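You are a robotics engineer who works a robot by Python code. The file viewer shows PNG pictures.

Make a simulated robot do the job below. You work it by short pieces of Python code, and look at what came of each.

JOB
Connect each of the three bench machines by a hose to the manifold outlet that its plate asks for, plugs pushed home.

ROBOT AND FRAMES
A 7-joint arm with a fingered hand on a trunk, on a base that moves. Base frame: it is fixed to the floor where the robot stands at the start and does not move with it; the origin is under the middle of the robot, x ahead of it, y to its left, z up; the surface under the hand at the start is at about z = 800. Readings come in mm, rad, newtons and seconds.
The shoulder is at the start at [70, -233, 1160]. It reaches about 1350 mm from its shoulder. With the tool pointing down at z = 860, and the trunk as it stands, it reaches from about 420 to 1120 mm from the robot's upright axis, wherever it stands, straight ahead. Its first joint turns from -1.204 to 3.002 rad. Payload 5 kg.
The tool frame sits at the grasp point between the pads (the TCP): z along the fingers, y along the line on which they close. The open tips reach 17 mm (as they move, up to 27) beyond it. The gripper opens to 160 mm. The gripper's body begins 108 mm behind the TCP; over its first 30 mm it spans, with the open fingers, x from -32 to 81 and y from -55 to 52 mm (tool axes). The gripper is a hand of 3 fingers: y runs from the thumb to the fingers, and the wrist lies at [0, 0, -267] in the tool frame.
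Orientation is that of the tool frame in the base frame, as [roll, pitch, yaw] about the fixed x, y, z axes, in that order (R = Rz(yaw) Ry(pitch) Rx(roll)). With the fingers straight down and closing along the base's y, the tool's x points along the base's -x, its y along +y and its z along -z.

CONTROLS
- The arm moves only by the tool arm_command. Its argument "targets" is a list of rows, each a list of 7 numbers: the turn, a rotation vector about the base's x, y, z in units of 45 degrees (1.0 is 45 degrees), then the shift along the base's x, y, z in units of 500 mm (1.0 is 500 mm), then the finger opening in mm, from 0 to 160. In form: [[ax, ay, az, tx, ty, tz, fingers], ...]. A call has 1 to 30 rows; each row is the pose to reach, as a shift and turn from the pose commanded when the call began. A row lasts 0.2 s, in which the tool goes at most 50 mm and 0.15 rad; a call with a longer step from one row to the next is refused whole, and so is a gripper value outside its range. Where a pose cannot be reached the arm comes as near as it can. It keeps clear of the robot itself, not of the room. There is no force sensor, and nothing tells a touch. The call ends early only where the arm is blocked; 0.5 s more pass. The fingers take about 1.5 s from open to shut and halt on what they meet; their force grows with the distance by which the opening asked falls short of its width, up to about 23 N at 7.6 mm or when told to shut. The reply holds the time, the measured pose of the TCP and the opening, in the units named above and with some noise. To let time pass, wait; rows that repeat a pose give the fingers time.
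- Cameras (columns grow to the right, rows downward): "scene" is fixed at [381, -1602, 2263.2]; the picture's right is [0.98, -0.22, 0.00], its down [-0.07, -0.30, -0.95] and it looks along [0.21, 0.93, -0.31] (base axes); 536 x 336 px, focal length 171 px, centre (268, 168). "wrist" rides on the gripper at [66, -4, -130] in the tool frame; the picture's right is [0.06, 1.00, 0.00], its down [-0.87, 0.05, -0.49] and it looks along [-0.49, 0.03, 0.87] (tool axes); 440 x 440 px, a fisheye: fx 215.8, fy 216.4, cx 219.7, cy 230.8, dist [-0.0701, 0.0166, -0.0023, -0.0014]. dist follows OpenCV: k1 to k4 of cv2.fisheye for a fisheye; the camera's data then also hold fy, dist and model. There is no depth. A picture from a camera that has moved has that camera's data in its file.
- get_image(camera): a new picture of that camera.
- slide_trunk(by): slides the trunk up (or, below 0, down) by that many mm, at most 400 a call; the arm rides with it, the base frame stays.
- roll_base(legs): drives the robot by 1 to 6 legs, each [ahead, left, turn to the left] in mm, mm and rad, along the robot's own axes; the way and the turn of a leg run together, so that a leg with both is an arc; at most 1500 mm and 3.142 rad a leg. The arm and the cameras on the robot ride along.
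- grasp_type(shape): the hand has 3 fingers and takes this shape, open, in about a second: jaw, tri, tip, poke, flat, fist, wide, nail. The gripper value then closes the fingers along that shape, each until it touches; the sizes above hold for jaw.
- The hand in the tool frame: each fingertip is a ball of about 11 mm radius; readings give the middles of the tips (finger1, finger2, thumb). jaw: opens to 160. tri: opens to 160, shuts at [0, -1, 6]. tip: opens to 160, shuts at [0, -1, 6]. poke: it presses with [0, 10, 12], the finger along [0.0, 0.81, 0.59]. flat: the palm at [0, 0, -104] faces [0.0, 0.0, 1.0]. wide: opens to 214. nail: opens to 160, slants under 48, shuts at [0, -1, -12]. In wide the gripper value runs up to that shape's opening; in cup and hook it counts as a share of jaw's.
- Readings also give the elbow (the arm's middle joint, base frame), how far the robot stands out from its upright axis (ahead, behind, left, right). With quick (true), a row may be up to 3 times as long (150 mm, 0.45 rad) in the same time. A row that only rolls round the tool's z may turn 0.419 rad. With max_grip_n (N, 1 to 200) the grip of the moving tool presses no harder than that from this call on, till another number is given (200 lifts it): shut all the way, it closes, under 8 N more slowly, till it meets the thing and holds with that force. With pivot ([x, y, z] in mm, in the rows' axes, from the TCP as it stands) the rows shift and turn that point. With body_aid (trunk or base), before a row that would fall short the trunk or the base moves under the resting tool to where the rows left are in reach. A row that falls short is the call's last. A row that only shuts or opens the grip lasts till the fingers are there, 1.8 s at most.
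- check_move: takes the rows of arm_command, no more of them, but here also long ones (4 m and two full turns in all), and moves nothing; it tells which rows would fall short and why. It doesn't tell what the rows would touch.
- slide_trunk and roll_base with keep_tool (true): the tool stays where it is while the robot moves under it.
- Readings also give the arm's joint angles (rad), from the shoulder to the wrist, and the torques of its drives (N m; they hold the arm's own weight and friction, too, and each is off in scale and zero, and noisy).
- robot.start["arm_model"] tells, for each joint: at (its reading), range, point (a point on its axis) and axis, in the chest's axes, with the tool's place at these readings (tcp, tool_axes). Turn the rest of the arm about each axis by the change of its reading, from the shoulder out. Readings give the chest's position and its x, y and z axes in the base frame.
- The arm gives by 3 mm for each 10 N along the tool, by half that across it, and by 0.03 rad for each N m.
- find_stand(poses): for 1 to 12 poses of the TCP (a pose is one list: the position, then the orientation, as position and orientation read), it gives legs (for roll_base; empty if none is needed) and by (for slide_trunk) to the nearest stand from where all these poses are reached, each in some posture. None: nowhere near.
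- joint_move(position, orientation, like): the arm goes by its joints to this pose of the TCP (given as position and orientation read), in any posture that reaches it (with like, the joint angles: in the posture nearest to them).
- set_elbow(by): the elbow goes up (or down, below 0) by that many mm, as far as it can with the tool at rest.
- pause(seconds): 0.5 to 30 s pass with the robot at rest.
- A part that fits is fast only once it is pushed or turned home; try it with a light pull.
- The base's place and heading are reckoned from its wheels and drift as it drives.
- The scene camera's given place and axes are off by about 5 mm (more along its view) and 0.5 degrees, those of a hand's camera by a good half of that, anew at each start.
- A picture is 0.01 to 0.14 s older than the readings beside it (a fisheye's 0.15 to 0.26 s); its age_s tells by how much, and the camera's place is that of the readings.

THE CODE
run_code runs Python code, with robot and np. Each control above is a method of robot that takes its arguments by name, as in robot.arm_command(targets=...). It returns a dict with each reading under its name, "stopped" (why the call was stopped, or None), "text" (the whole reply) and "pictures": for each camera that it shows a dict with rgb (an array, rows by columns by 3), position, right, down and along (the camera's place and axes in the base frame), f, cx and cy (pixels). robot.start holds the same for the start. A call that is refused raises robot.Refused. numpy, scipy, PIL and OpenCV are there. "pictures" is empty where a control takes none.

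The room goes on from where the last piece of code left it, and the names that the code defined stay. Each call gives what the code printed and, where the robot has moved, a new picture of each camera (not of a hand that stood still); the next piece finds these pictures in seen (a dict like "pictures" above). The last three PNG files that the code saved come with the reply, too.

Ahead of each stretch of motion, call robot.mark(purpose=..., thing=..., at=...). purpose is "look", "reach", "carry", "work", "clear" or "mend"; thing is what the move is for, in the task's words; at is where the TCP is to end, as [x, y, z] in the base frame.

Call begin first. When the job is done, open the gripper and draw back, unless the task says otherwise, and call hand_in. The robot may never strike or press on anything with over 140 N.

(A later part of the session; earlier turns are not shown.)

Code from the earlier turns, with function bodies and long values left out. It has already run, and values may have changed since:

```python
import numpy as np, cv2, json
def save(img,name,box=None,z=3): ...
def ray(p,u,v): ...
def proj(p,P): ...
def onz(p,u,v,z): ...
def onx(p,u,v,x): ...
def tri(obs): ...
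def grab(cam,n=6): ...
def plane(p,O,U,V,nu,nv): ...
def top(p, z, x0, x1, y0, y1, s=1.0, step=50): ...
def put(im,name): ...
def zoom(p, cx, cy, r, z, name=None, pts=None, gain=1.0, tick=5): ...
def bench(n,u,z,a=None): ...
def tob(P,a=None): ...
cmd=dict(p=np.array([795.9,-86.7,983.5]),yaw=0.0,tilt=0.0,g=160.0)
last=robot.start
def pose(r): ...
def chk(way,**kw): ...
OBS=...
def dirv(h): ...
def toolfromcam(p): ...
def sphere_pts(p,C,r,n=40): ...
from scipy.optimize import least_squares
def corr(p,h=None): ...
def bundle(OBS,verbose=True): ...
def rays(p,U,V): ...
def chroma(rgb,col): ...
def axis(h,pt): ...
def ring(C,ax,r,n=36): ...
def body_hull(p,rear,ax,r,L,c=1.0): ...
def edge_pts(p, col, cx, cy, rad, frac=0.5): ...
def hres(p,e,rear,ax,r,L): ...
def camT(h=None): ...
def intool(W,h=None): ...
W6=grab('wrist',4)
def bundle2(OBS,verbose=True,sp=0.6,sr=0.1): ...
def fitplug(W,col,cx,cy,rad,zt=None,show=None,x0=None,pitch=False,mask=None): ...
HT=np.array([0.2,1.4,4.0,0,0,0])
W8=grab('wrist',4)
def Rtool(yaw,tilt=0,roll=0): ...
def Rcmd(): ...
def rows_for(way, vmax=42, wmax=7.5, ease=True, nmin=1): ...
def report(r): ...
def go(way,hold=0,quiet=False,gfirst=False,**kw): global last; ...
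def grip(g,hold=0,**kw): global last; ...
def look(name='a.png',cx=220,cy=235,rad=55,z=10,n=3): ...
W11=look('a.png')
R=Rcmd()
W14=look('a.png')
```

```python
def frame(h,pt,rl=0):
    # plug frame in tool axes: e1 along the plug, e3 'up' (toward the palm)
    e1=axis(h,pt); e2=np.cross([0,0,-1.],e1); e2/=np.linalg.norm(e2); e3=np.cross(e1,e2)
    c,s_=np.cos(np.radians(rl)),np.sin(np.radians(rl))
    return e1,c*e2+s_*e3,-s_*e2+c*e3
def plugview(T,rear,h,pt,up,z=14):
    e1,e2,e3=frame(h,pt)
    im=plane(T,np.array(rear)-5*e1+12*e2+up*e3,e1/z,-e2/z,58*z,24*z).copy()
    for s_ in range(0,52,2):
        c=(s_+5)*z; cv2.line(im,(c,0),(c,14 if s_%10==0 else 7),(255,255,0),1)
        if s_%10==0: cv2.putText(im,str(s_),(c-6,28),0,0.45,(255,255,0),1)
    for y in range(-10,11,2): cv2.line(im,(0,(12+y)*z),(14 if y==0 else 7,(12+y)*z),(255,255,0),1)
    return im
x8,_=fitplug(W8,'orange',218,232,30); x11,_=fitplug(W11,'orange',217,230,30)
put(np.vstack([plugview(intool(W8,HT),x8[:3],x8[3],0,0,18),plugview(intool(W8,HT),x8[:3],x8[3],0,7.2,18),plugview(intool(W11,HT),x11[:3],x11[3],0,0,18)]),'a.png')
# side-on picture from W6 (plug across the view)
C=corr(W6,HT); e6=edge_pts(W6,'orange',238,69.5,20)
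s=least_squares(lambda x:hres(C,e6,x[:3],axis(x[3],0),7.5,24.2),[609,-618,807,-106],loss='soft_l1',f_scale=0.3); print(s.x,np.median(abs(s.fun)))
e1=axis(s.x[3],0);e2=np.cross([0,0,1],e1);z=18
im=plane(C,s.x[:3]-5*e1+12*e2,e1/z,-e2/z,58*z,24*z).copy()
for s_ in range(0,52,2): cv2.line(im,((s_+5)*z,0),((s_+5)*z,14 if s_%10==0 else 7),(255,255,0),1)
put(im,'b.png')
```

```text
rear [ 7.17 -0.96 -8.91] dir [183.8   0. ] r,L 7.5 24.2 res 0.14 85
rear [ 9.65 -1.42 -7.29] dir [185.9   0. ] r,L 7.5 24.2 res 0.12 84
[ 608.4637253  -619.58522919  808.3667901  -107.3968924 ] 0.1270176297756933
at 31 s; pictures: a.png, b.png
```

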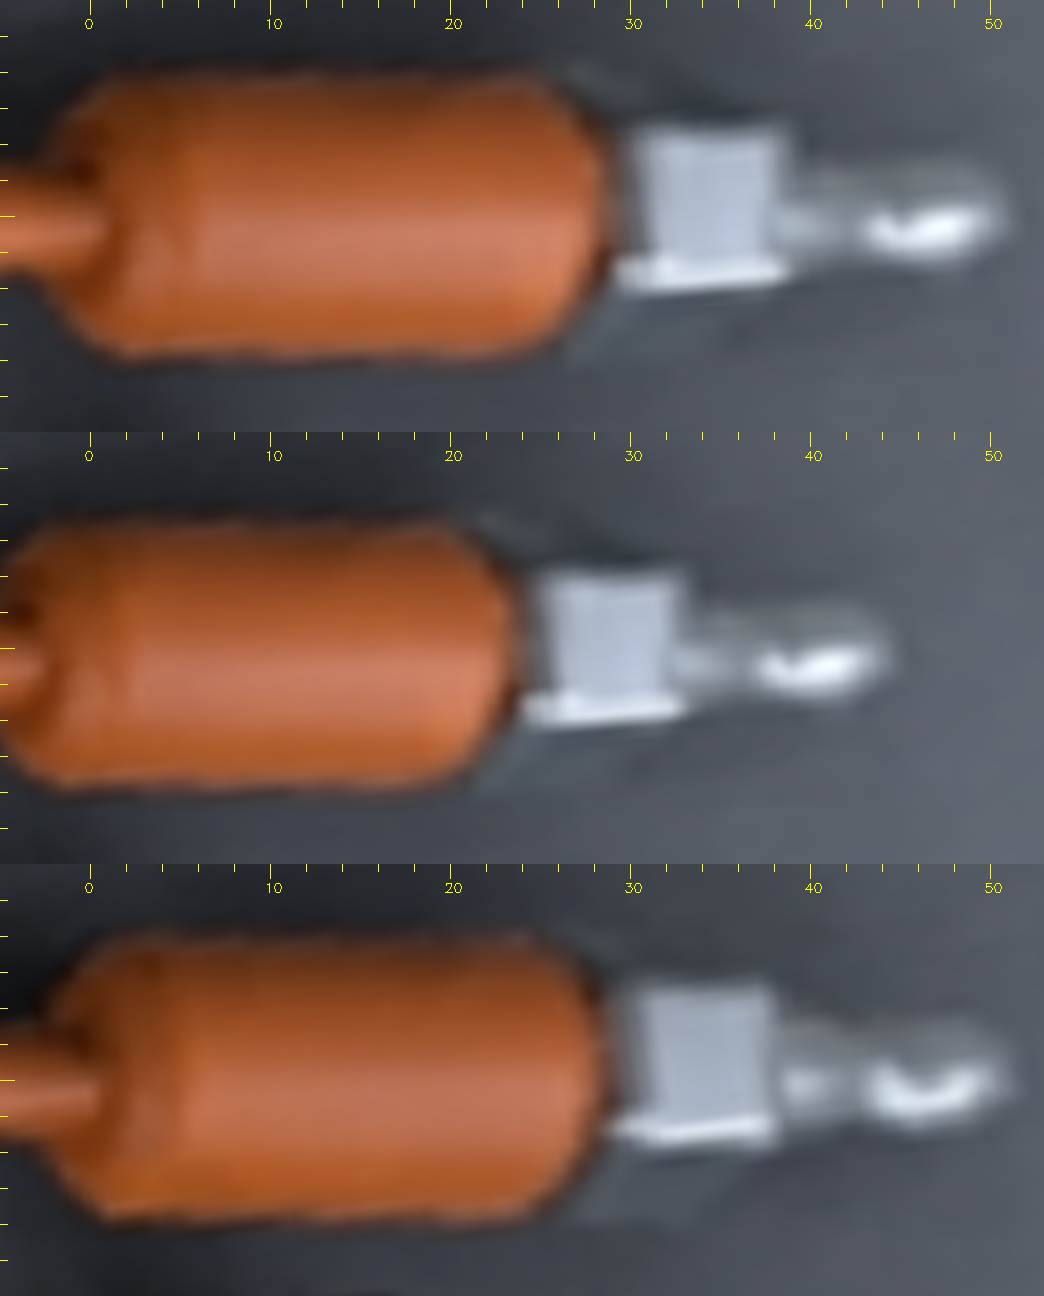

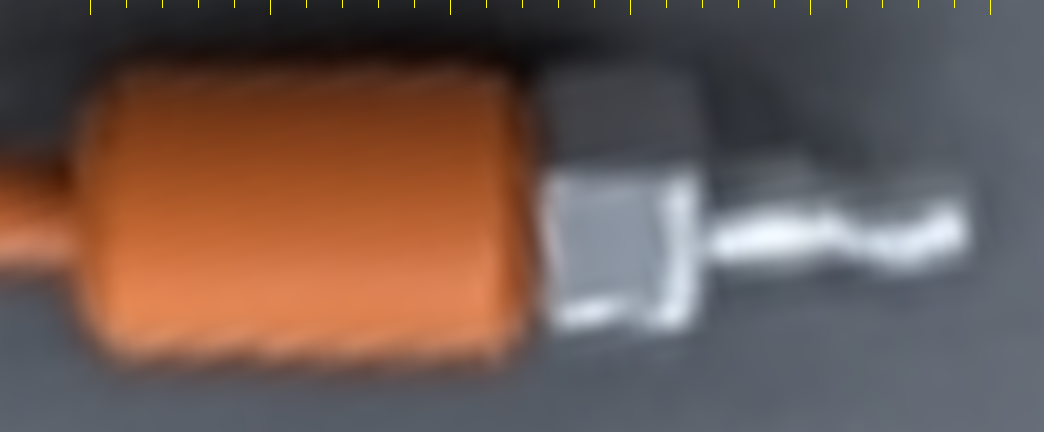

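```python
def ball_mask(e,T,tips,m=1.5):
    d=rays(T,e[:,0],e[:,1]); ok=np.ones(len(e),bool)
    for t,r_ in zip(tips,(11,11,12)):
        v=np.array(t)-T['position']; dist=np.linalg.norm(np.cross(d,v),axis=1); ok&=dist>r_+m*0.5
    return ok
def model_pts(T,x):
    e1,e2,e3=frame(x[3],x[4]); R=np.array(x[:3])
    return proj(T,np.array([R+48.5*e1+2.4*e3, R+33.2*e1+7.2*e3]))
def inhand(W,col,c,tipend=None,hexmid=None,zprior=(-7.5,2.0),name='a.png',x0=None,tips=None):
    T=intool(W,HT); e=edge_pts(W,col,c[0],c[1],30); e=e[ball_mask(e,T,tips or last['fingertips'])]
    def res(x):
        r_=[hres(T,e,x[:3],axis(x[3],x[4]),7.5,24.2)/0.5]
        m=model_pts(T,x)
        if tipend is not None: r_.append((m[0]-tipend)/0.25)
        if hexmid is not None: r_.append((m[1]-hexmid)/np.array([1.0,0.25]))
        r_.append([(x[2]+10*np.sin(np.radians(x[4]))-zprior[0])/zprior[1],x[4]/6])
        return np.concatenate(r_)
    s=least_squares(res,x0 or [8,0,-7.5,188,0],loss='soft_l1',f_scale=1.0); x=s.x
    sd=np.sqrt(np.diag(np.linalg.inv(s.jac.T@s.jac)))
    tip=x[:3]+48.5*axis(x[3],x[4])
    print('rear',x[:3].round(1),'dir,pitch(+ = tip down)',x[3:].round(1),'sd',sd.round(1),'tip',tip.round(1),'n',len(e),'res',np.median(abs(s.fun)).round(2),model_pts(T,x).round(1).tolist())
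    ax=axis(x[3],x[4])
    im=zoom(W,214,242,42,12,None,np.vstack([e,model_pts(T,x)]),gain=1.4)
    for s_,r_ in((1,7.5),(23.2,7.5),(48.5,2.4)):
        for u,v in proj(T,ring(x[:3]+s_*ax,ax,r_)): cv2.circle(im,(int((u-214+42)*12),int((v-242+42)*12)),1,(255,0,255),-1)
    if name: put(im,name)
    return x,tip,im
for W,xx in((W8,x8),(W11,x11)): print(model_pts(intool(W,HT),xx).round(1))
put(np.hstack([zoom(W8,211,265,16,14),zoom(W11,209,262,16,14),zoom(W14,208,263,16,14)]),'b.png')
xh,tipT,_=inhand(W14,'orange',(218,233),tipend=(206.0,275.5),hexmid=(210.2,263.1))
```

```text
[[210.  277.7]
 [212.1 265.5]]
[[207.1 273.4]
 [209.8 260.8]]
rear [ 7.3  0.4 -6.3] dir,pitch(+ = tip down) [188.9  -1.3] sd [0.5 0.1 0.9 0.3 0.7] tip [-40.6  -7.1  -7.4] n 34 res 0.32 [[206.1, 275.5], [209.9, 263.0]]
at 31 s; pictures: b.png, a.png
```

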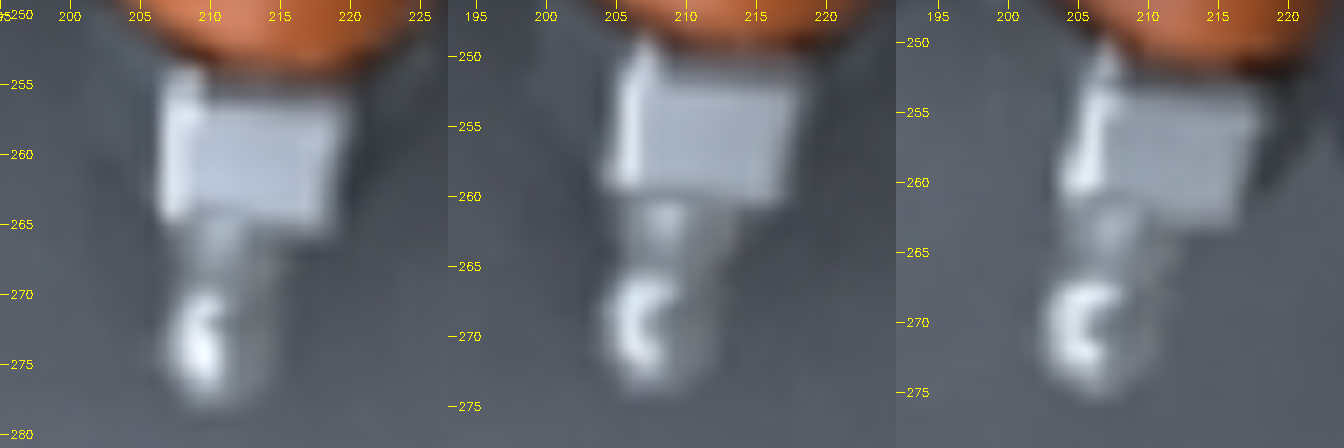

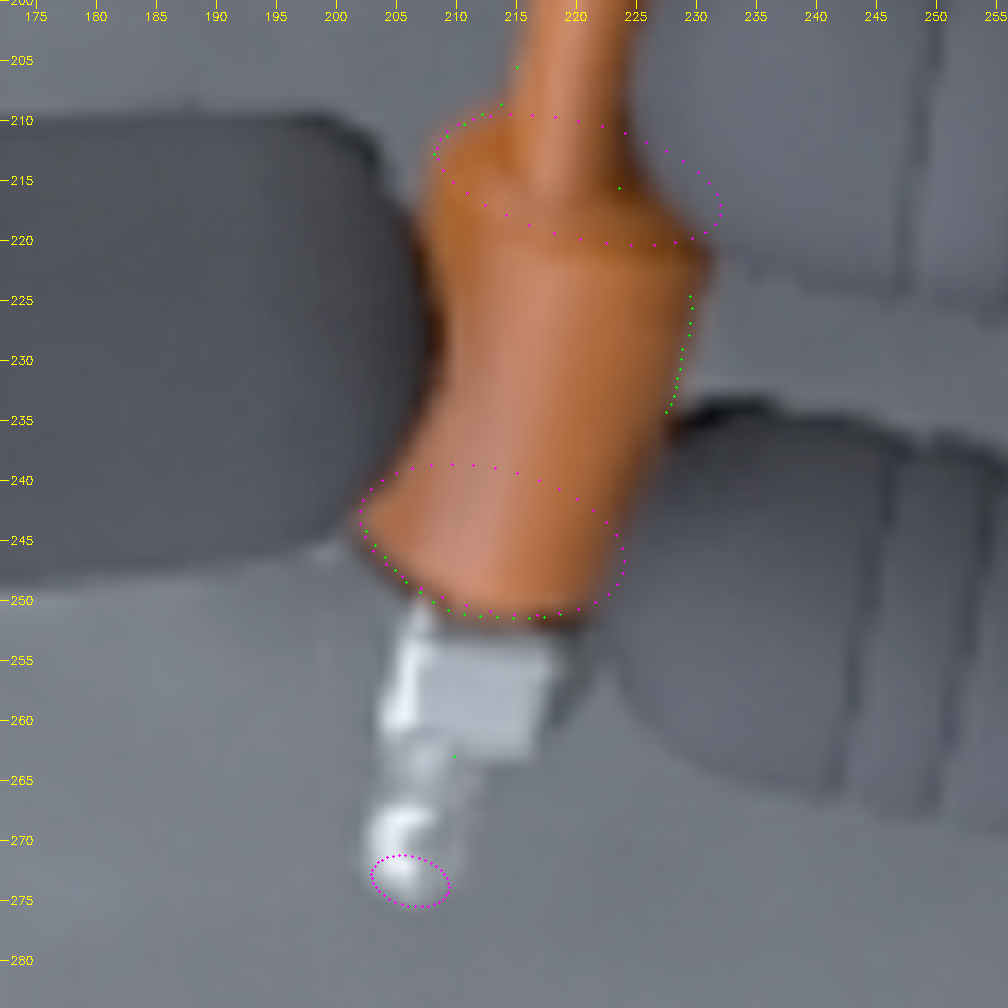

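```python
def bundle2(OBS,verbose=True,sp=0.6,sr=0.1,h0=None,sh=1.0):
    h0=HT if h0 is None else h0
    names=list(OBS); X0=[tri([(globals()[k],u,v) for k,u,v in OBS[n]])[0] for n in names]
    views=sorted({k for n in names for k,_,_ in OBS[n]}); nv=len(views)
    def res(x):
        h=x[:6]; V=x[6:6+6*nv].reshape(-1,6); X=x[6+6*nv:].reshape(-1,3); C={k:corr(globals()[k],h+V[i]) for i,k in enumerate(views)}
        e=[]
        for n,P in zip(names,X):
            w=0.25 if n in('red','green','blue','o1','o2','o3','o4') else 0.6
            for k,u,v in OBS[n]: e+=list((proj(C[k],P)-[u,v])/w)
        ft=[(h[0]+np.radians(h[4])*130-h0[0])/0.5,(h[1]-np.radians(h[3])*130-h0[1])/0.5,(h[2]-h0[2])/sh]
        return np.r_[e,ft,h[3:]/0.3,(V[:,:3]/sp).ravel(),(V[:,3:]/sr).ravel()]
    s=least_squares(res,np.r_[h0,np.zeros(6*nv),np.ravel(X0)])
    sd=np.sqrt(np.diag(np.linalg.inv(s.jac.T@s.jac)))
    X=dict(zip(names,s.x[6+6*nv:].reshape(-1,3))); V=dict(zip(views,s.x[6:6+6*nv].reshape(-1,6)))
    if verbose:
        print('HE',s.x[:6].round(2),'sd',sd[:6].round(2),'rms',np.sqrt(np.mean(s.fun**2)).round(2))
        for i,n in enumerate(names): print(n,X[n].round(1),tob(X[n]).round(1),sd[6+6*nv+3*i:9+6*nv+3*i].round(1))
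    return s.x[:6],X,V
HE,X,V=bundle2(OBS)
OFF=np.array([-0.8,-0.6,2.2])
yaw=-15-(xh[3]-180)*-1
print(yaw,Rtool(yaw).apply(axis(xh[3],xh[4])))
pre=X['red']-12*dirv(-15)-Rtool(yaw).apply(tipT)-OFF; print(pre)
p0=cmd['p'].copy()
robot.mark(purpose='carry',thing='orange hose plug to the bench stapler',at=[float(v) for v in pre])
r=go([(p0+[25,-3,16],-78,0,0),(pre-dirv(-15)*28,-20,0,0),(pre,yaw,0,0)],vmax=18,wmax=7.0,hold=1)
W15=look('a.png',215,255,55)
```

```text
HE [ 0.32  1.29  4.53 -0.15  0.1  -0.06] sd [0.52 0.6  0.83 0.17 0.13 0.11] rms 0.44
green [ 822.8 -489.5  860.8] [ 921.4 -259.9  860.8] [0.8 1.  1.2]
o1 [934.5 -60.5 864. ] [918.4 183.4 864. ] [1.9 1.  2.2]
olrear [769.9  -8.2 810. ] [745.7 191.4 810. ] [1.5 1.7 3.2]
o4 [ 874.3 -291.1  861.7] [919.9 -54.9 861.7] [2.1 1.3 1.9]
orrear [ 608.8 -621.2  808.4] [ 748.8 -442.4  808.4] [0.7 1.3 3.1]
ortip [ 597.1 -664.7  811.1] [ 748.8 -487.5  811.1] [0.7 2.2 3.7]
ytip [ 573.6 -396.   809.7] [ 656.5 -234.   809.7] [0.9 0.9 2.4]
btip [ 507.7 -393.1  808.3] [ 592.2 -248.3  808.3] [1.  1.  2.5]
ymid [ 586.8 -362.3  809.9] [ 660.6 -198.1  809.9] [0.9 1.  2.4]
bmid [ 519.7 -358.3  809.3] [ 594.7 -211.6  809.3] [1.  1.1 2.5]
sred [ 833.5 -604.   809.9] [ 961.4 -367.7  809.9] [2.3 1.2 2.3]
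sgreen [ 838.9 -579.3  810.6] [ 960.3 -342.4  810.6] [2.2 1.1 2.2]
red [ 773.9 -672.8  860.8] [ 921.7 -449.6  860.8] [1.3 0.9 1.4]
-6.070443952204187 [ 0.96566904 -0.25875024  0.02305691]
[ 723.46144639 -657.73399912  851.22507019]
t 34.3 stopped None pos [ 721.9 -659.3  851. ] err [-1.6 -1.6 -0.2] rot err [-0.11 -0.22  0.19] grip 6.4
 tips [[15.1, 13.0, -12.0], [-15.0, 12.7, -12.3], [1.0, -17.0, -13.1]] q [2.225, 1.133, -2.395, 1.588, -1.34, 0.251, 0.478] tau [40.06, -33.25, 13.99, -3.75, 0.57, -1.03, 0.62]
at 34 s; pictures: scene, wrist, a.png
```

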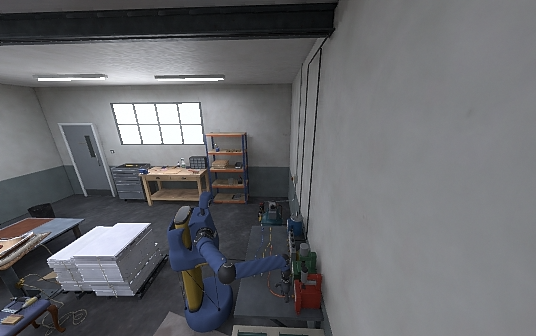

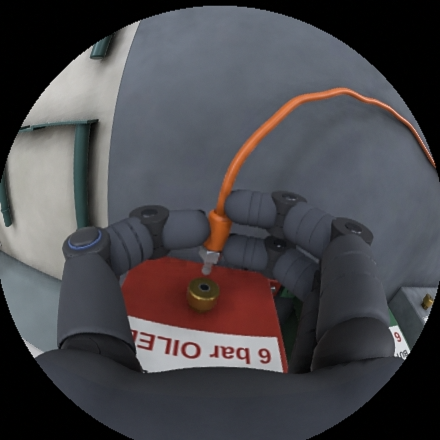

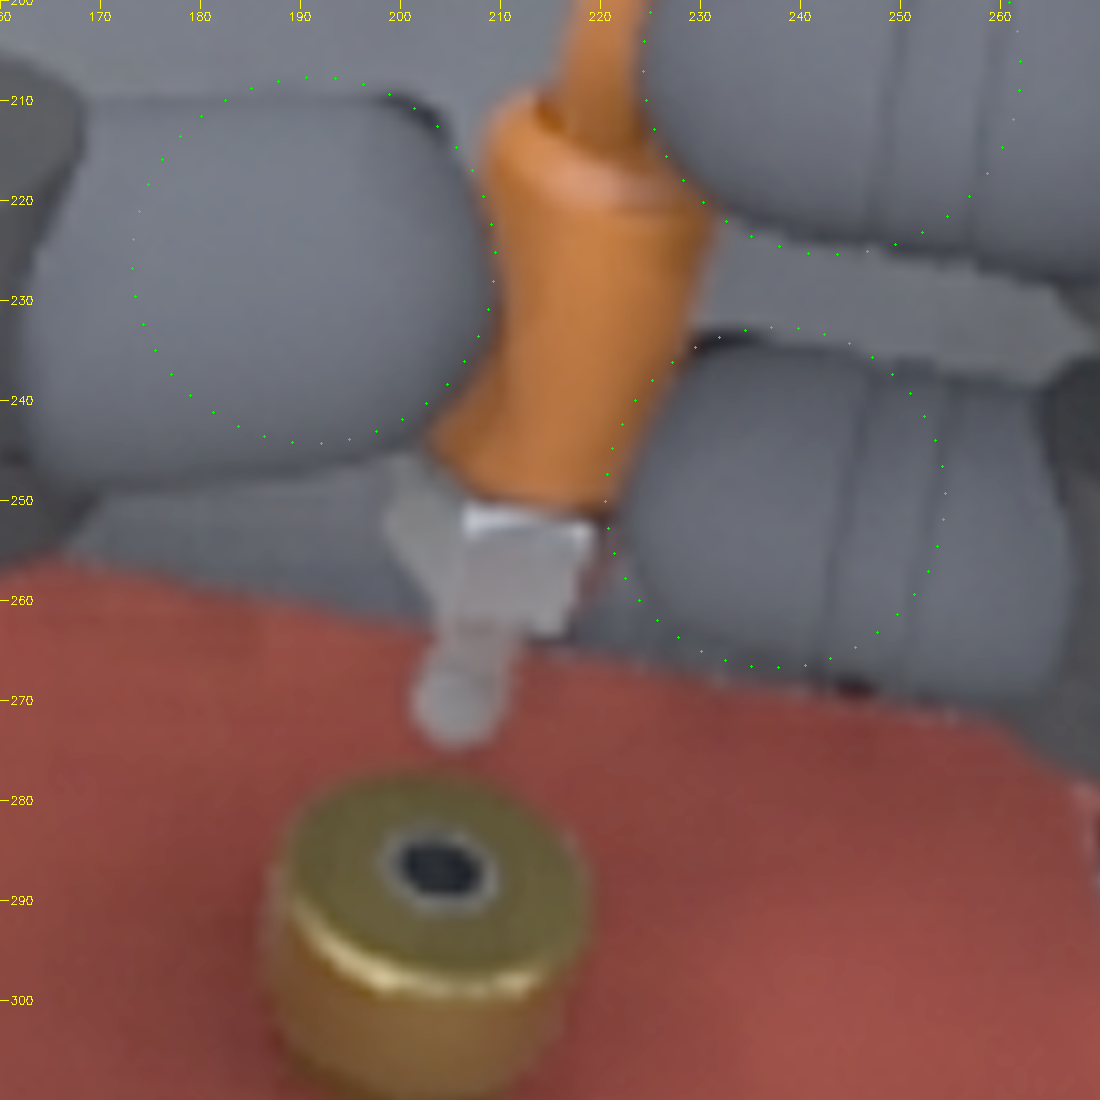

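```python
from scipy.ndimage import map_coordinates,gaussian_filter1d
from scipy.spatial import ConvexHull
def sock_uv(p,C,ax,Rs,Ls=14,c=1.0):
    return proj(p,np.vstack([ring(C,ax,Rs-c,90),ring(C+c*ax,ax,Rs,90),ring(C+Ls*ax,ax,Rs,90)]))
def sock_edges(p,C,ax,Rs,w=2.2,Lmax=12,keep=None):
    uv=sock_uv(p,C,ax,Rs,Lmax); H=ConvexHull(uv); vs=H.vertices; out=[]
    img=p['rgb'].astype(float); t=np.arange(-w,w+.01,0.1)
    for i,j in zip(vs,np.roll(vs,-1)):
        if i>=180 and j>=180: continue
        A,B=uv[i],uv[j]; L=np.linalg.norm(B-A); n=np.array([B[1]-A[1],A[0]-B[0]])/max(L,1e-9)
        for f in (np.arange(int(np.ceil(L)))+.5)/np.ceil(L):
            q=A+f*(B-A)
            pr=np.stack([map_coordinates(img[...,k],[q[1]+t*n[1],q[0]+t*n[0]],order=1,mode='nearest') for k in range(3)],1)
            a_,b_=pr[:4].mean(0),pr[-4:].mean(0); d=b_-a_
            if np.linalg.norm(d)<14: continue
            al=np.clip((pr-a_)@d/(d@d),0,1)
            out.append(q+n*(w-al.mean()*2*w))
    out=np.array(out)
    return out if keep is None else out[keep(out)]
def sres(p,e,C,ax,Rs):
    q=ConvexHull(sock_uv(p,C,ax,Rs)).equations; return (e@q[:,:2].T+q[:,2]).max(1)
def hole(p,u,v,r=2.5):
    # darkness-weighted centre of the bore
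    g=p['rgb'].astype(float).sum(2)
    for _ in range(5):
        a,b=np.meshgrid(np.arange(-r,r+.01,.2),np.arange(-r,r+.01,.2)); m=a*a+b*b<=r*r
        G=map_coordinates(g,[v+b,u+a],order=3); lo,hi=np.percentile(G[m],3),np.percentile(G[m],90)
        w=np.clip((0.5*(lo+hi)-G)/(0.5*(hi-lo))*3+.5,0,1)*m; u+=(w*a).sum()/w.sum(); v+=(w*b).sum()/w.sum()
    return np.array([u,v])
def fitsock(p,uv,ax,Rs=12.0,d0=170,r=4.5,keep=None,show=None):
    uv=hole(p,*uv,r); o,d=ray(p,*uv); D=d0; C=o+d*D
    for it in range(4):
        e=sock_edges(p,C,ax,Rs,keep=keep)
        s=least_squares(lambda x:np.r_[sres(p,e,x,ax,Rs)/0.5,(proj(p,x)-uv)/0.15],C,loss='soft_l1',f_scale=1); C=s.x
    if show is not None: show.append(zoom(p,uv[0],uv[1]+4,22,10,None,np.vstack([e,[proj(p,C)]]),gain=1.3))
    return C,np.linalg.norm(C-o),uv,np.median(abs(s.fun))*0.5
ims=[]
for k,uv,r_ in(('W2',(226.1,310.6),2.8),('W3',(401.5,229),3.8),('W4',(423.9,251.9),4),('W6',(210.7,276.8),4.5),('Wn',(210.7,276.8),4.5),('W15',(203.9,287),5)):
    p=corr(globals()[k],HE+V.get(k,0)); D=np.linalg.norm(X['red']-p['position'])
    C,Df,uv,rs=fitsock(p,uv,dirv(-15),12.0,D,r_,show=ims); print(k,uv.round(2),'D tri',D.round(1),'D size',Df.round(1),'R',(12*D/Df).round(2),tob(C).round(1),rs.round(2))
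put(np.vstack([np.hstack(ims[:3]),np.hstack(ims[3:])]),'b.png')
xh,tipT,_=inhand(W15,'orange',(218,233),tipend=(205.4,274.9),hexmid=(210.0,262.9),x0=list(xh))
```

```text
W2 [226.02 310.62] D tri 320.0 D size 328.6 R 11.68 [ 927.9 -452.3  855.5] 0.09
W3 [401.46 228.96] D tri 231.2 D size 229.3 R 12.1 [ 920.1 -449.3  861.7] 0.05
W4 [423.86 251.99] D tri 204.2 D size 201.2 R 12.18 [ 919.1 -449.   862.3] 0.11
W6 [210.67 276.89] D tri 182.4 D size 183.9 R 11.9 [ 922.8 -449.6  859.8] 0.1
Wn [211.05 276.94] D tri 182.5 D size 184.2 R 11.89 [ 923.1 -448.9  859.9] 0.06
W15 [204.01 286.88] D tri 164.5 D size 164.7 R 11.99 [ 922.4 -450.2  861.3] 0.12
rear [ 6.8  1.2 -5. ] dir,pitch(+ = tip down) [190.4  -1.9] sd [0.5 0.1 0.9 0.4 0.8] tip [-40.9  -7.6  -6.6] n 34 res 0.29 [[205.5, 275.0], [209.9, 262.4]]
at 34 s; pictures: b.png, a.png
```

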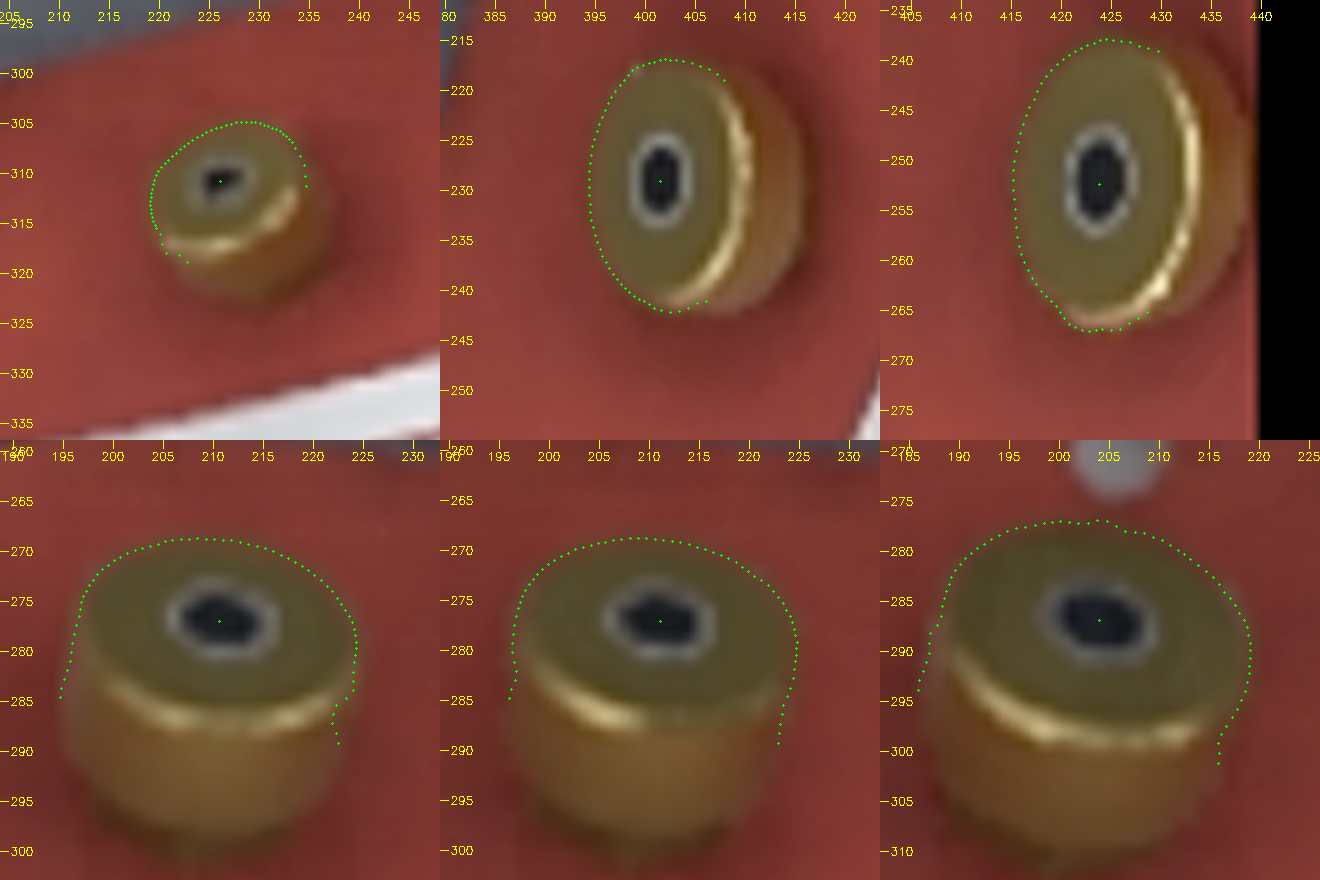

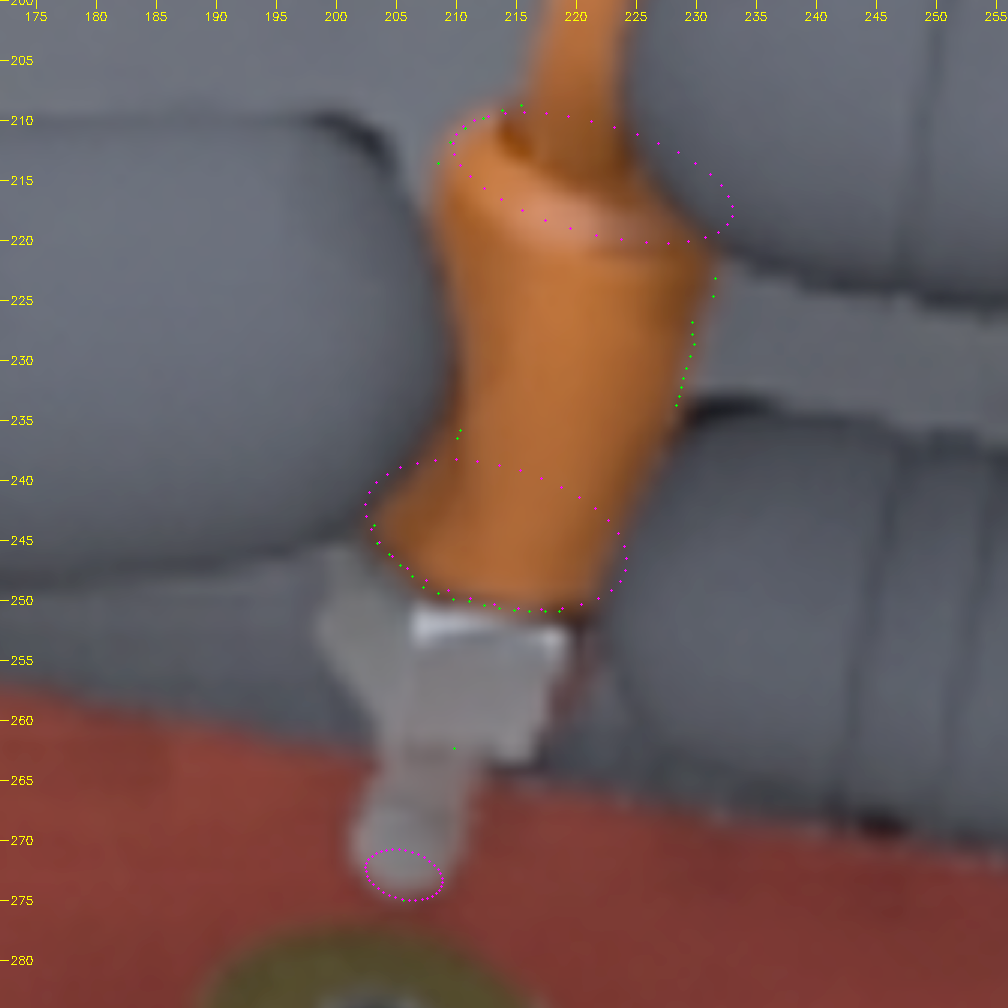

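```python
HS=-14.8
def align(W,uv,xh,show='b.png',d0=160):
    # socket in tool axes; offset of the plug's tip from the bore as (along, left, up)
    T=intool(W,HT); R=Rcmd(); ims=[]
    C,D,uv,rs=fitsock(T,uv,R.inv().apply(dirv(HS)),12.0,d0,5,show=ims)
    if show: put(ims[0],show)
    tip=xh[:3]+48.5*axis(xh[3],xh[4]); off=tob(R.apply(tip-C),HS)
    ax=tob(R.apply(axis(xh[3],xh[4])),HS)
    print('socket',C.round(1),'D',D.round(1),uv.round(2),'res',rs.round(2),'tip-socket(n,u,z)',off.round(1),'plug yaw,pitch',np.degrees(ax[1:]).round(1))
    return C,off
def place(xh,C,gap,yaw=None,tilt=None,du=0,dz=0):
    # commanded pose that puts the tip 'gap' before the bore (C: socket in the present tool axes)
    R=Rcmd(); S=cmd['p']+R.apply(C); tip=xh[:3]+48.5*axis(xh[3],xh[4])
    yaw=cmd['yaw'] if yaw is None else yaw; tilt=cmd['tilt'] if tilt is None else tilt
    return (S+bench(-gap,du,dz,HS)-Rtool(yaw,tilt,cmd['roll']).apply(tip),yaw,tilt,cmd['g'])
C,off=align(W15,(204,287),xh)
w=place(xh,C,1.5,yaw=HS+10.0,tilt=-1.0); print(w,cmd)
robot.mark(purpose='work',thing='orange plug into the bench stapler inlet',at=[float(v) for v in w[0]+15*dirv(HS)])
r=go([w],vmax=5,ease=False,hold=1)
W16=look('a.png',210,265,40,14)
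```

```text
socket [-51.7  -8.6 -10.5] D 163.6 [204.01 286.88] res 0.12 tip-socket(n,u,z) [-10.9  -0.7  -3.8] plug yaw,pitch [-1.7  1.9]
(array([ 732.33299938, -660.37589773,  855.78534991]), -4.800000000000001, -1.0, np.float64(0.0)) {'p': array([ 723.46144639, -657.73399912,  851.22507019]), 'yaw': np.float64(-6.070443952204187), 'tilt': np.float64(0.0), 'g': np.float64(0.0), 'roll': np.float64(0.0)}
t 35.2 stopped None pos [ 731.4 -660.   857.4] err [-0.9  0.4  1.6] rot err [0.22 0.13 0.06] grip 6.4
 tips [[15.1, 13.0, -12.0], [-15.0, 12.7, -12.3], [1.0, -17.0, -13.1]] q [2.21, 1.1, -2.393, 1.541, -1.351, 0.288, 0.438] tau [38.37, -32.61, 12.73, -5.01, 0.39, -1.06, 0.72]
at 35 s; pictures: scene, wrist, b.png, a.png
```

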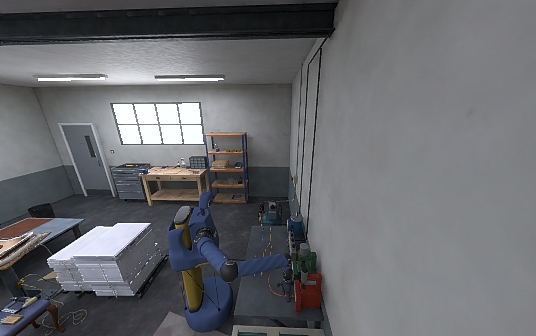

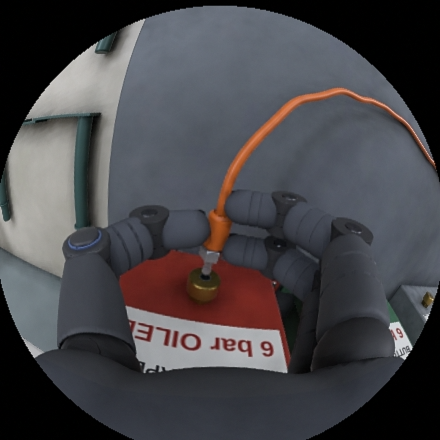

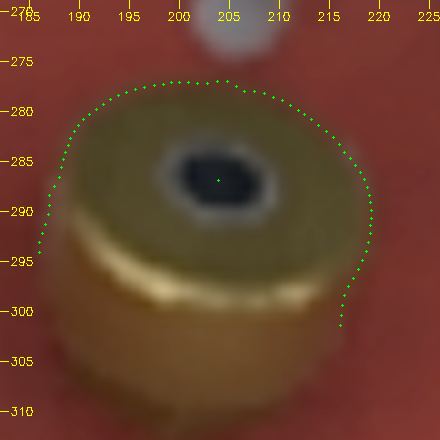

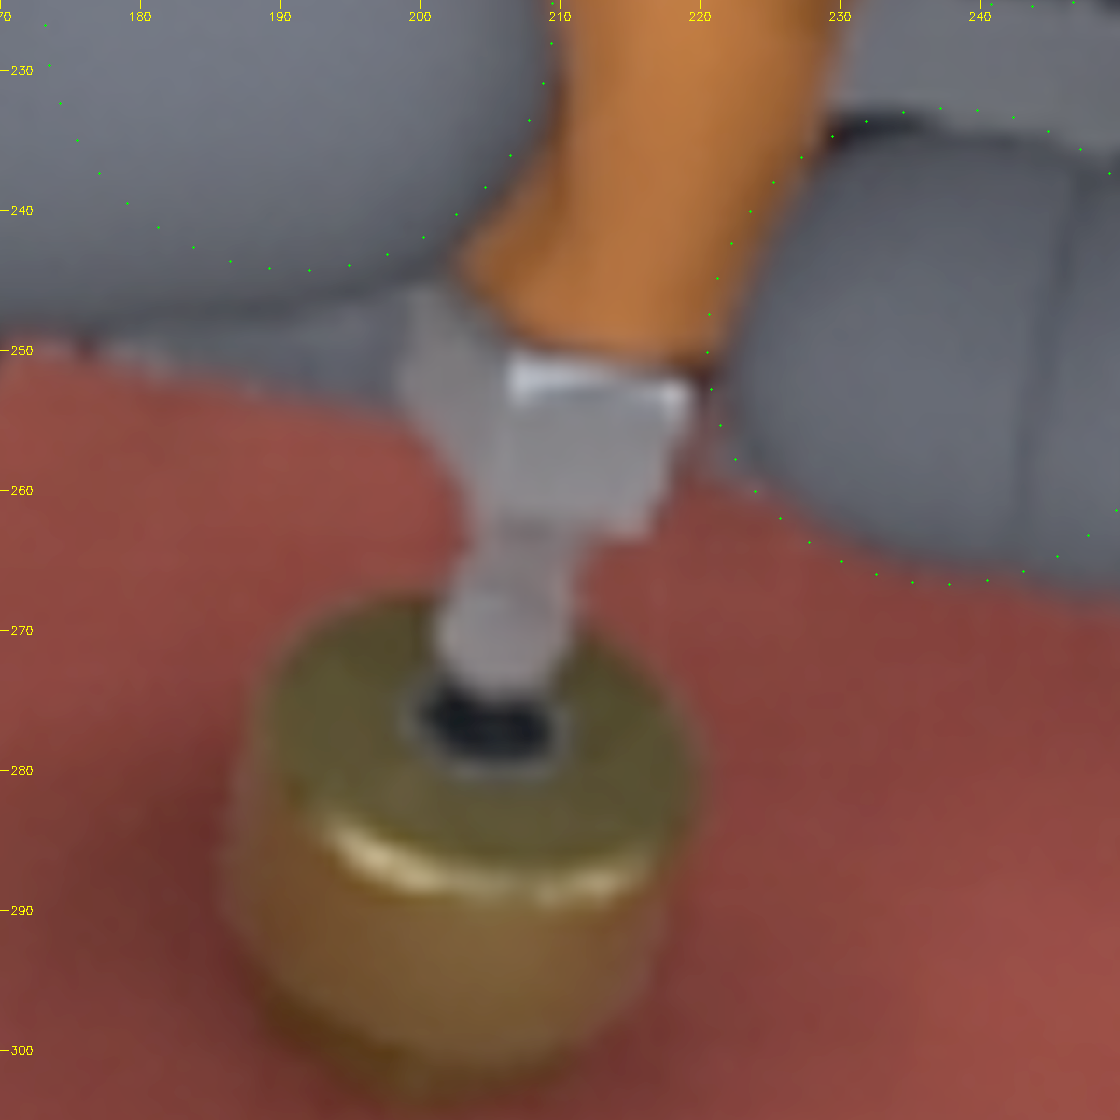

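```python
def fitsock2(W,C0,xh,show='b.png',uv=None):
    # socket from its outline alone, leaving out what the plug hides
    T=intool(W,HT); R=Rcmd(); ax=R.inv().apply(dirv(HS)); C=np.array(C0,float); pa=axis(xh[3],xh[4])
    def keep(e):
        ok=np.ones(len(e),bool); d=rays(T,e[:,0],e[:,1])
        for s_,r_ in [(s_,10) for s_ in(22,26,30)]+[(s_,5) for s_ in(35,38,41,44,47)]:
            ok&=np.linalg.norm(np.cross(d,xh[:3]+s_*pa-T['position']),axis=1)>r_
        return ok&ball_mask(e,T,last['fingertips'],3)
    for it in range(5):
        e=sock_edges(T,C,ax,12.0,keep=keep)
        s=least_squares(lambda x:np.r_[sres(T,e,x,ax,12.0)/0.5,(x-C0)/3,[] if uv is None else (proj(T,x)-uv)/0.2],C,loss='soft_l1',f_scale=1); C=s.x
    tip=xh[:3]+48.5*pa; off=tob(R.apply(tip-C),HS); q=proj(T,C)
    if show: zoom(W,q[0],q[1]-4,28,14,show,np.vstack([e,[q]]),gain=1.3)
    print('socket',C.round(1),'D',np.linalg.norm(C-T['position']).round(1),q.round(1),'res',(np.median(abs(s.fun))*.5).round(2),'tip-socket(n,u,z)',off.round(1),'plug yaw,pitch',np.degrees(tob(R.apply(pa),HS)[1:]).round(1))
    return C,off
tipT=xh[:3]+48.5*axis(xh[3],xh[4])
C,off=fitsock2(W16,tipT+2.5*axis(xh[3],xh[4]),xh,uv=np.array([204.9,276.2]))
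C,off=fitsock2(W16,tipT+2.5*axis(xh[3],xh[4]),xh)
```

```text
socket [-44.9  -8.3  -6.2] D 162.1 [204.6 276.6] res 0.13 tip-socket(n,u,z) [-4.1  0.   0.5] plug yaw,pitch [-0.4  0.9]
socket [-44.2  -8.3  -7.2] D 160.9 [204.5 276.8] res 0.14 tip-socket(n,u,z) [-3.5  0.1 -0.6] plug yaw,pitch [-0.4  0.9]
at 35 s; pictures: b.png
```

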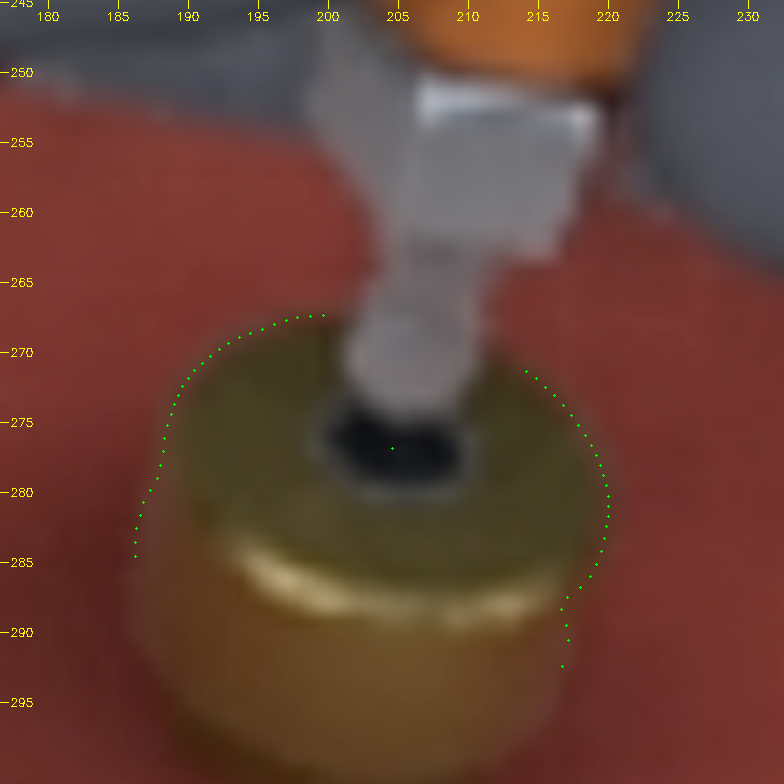

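```python
r=go([(cmd['p']+bench(10,0,0.1,HS),cmd['yaw'],cmd['tilt'],0)],vmax=3.4,ease=False,hold=1)
W17=look('a.png',212,250,45,13)
C,off=fitsock2(W17,C-10*axis(xh[3],xh[4]),xh)
```

```text
t 36.1 stopped None pos [ 738.2 -663.1  858.3] err [-3.8 -0.2  2.4] rot err [0.11 0.25 0.18] grip 6.4
 tips [[15.1, 13.0, -12.0], [-14.7, 13.9, -10.5], [0.4, -16.0, -12.6]] q [2.199, 1.087, -2.389, 1.517, -1.349, 0.297, 0.426] tau [42.18, -34.79, 16.14, -8.41, 2.13, -1.95, 0.66]
socket [-37.4  -7.   -5.5] D 157.7 [206.7 268.4] res 0.12 tip-socket(n,u,z) [3.5 0.  1. ] plug yaw,pitch [-0.4  0.9]
at 36 s; pictures: scene, wrist, a.png, b.png
```

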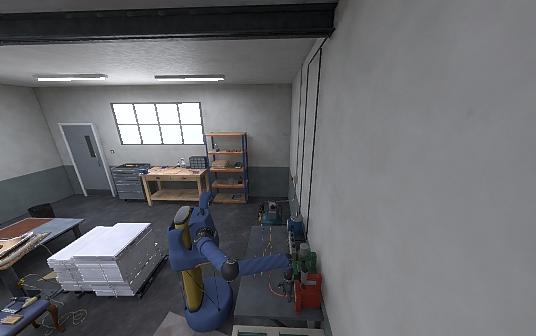

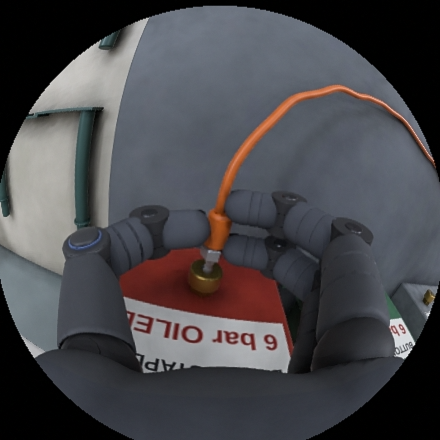

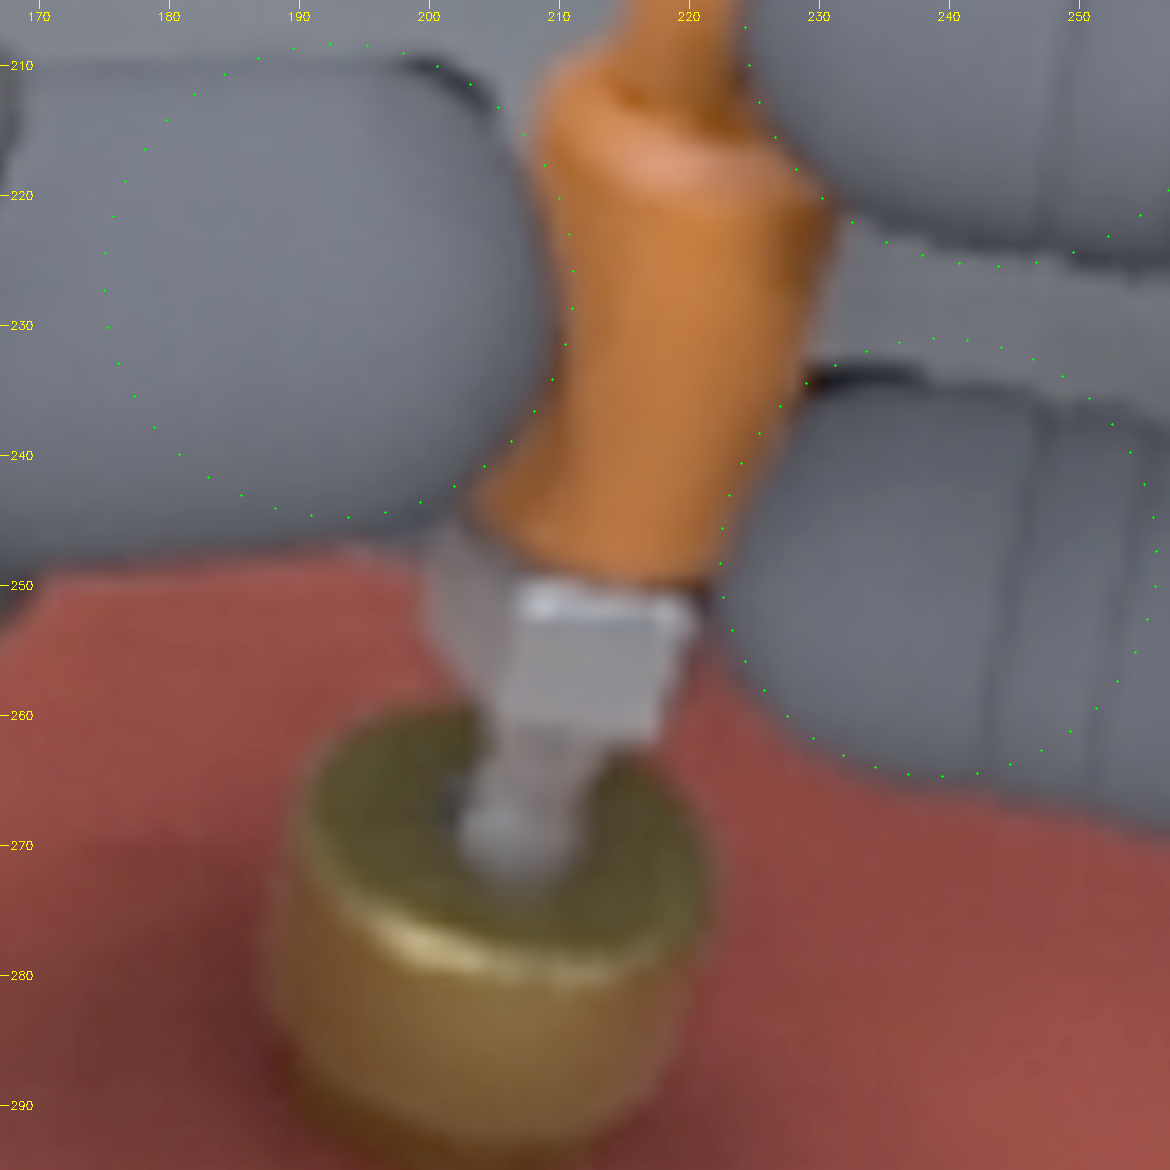

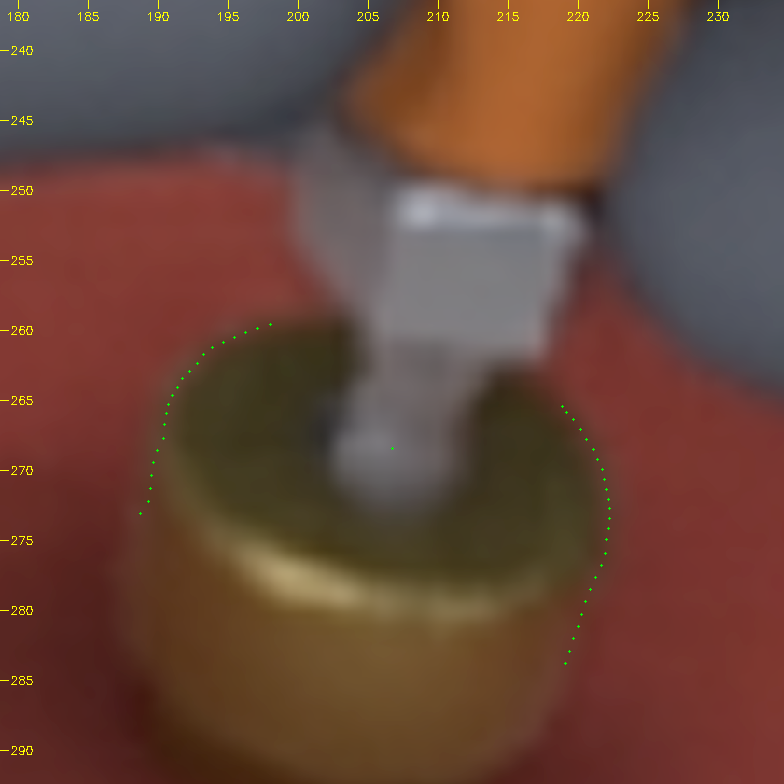

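```python
tau17=last['joint torques']
p0=cmd['p'].copy()
r=go([(p0+bench(-4,0,-0.3,HS),cmd['yaw'],cmd['tilt'],0),(p0+bench(-4,-0.4,-2.9,HS),cmd['yaw'],cmd['tilt'],0)],vmax=4,ease=False,hold=1)
W18=look('a.png',212,250,45,13)
C,off=fitsock2(W18,C+2*axis(xh[3],xh[4])+[0,0,-2.5],xh)
```

```text
t 37.6 stopped None pos [ 736.1 -663.3  854.9] err [-1.9 -1.   1.9] rot err [0.1  0.14 0.07] grip 5.9
 tips [[14.6, 12.7, -11.5], [-15.3, 12.6, -10.5], [0.0, -16.7, -12.9]] q [2.211, 1.091, -2.409, 1.529, -1.339, 0.297, 0.435] tau [40.92, -31.24, 13.35, -3.38, 0.52, -0.9, 0.82]
socket [-36.6  -6.6 -10.1] D 153.6 [206.9 271.6] res 0.21 tip-socket(n,u,z) [ 4.3 -0.2 -3.6] plug yaw,pitch [-0.4  0.9]
at 38 s; pictures: scene, wrist, a.png, b.png
```

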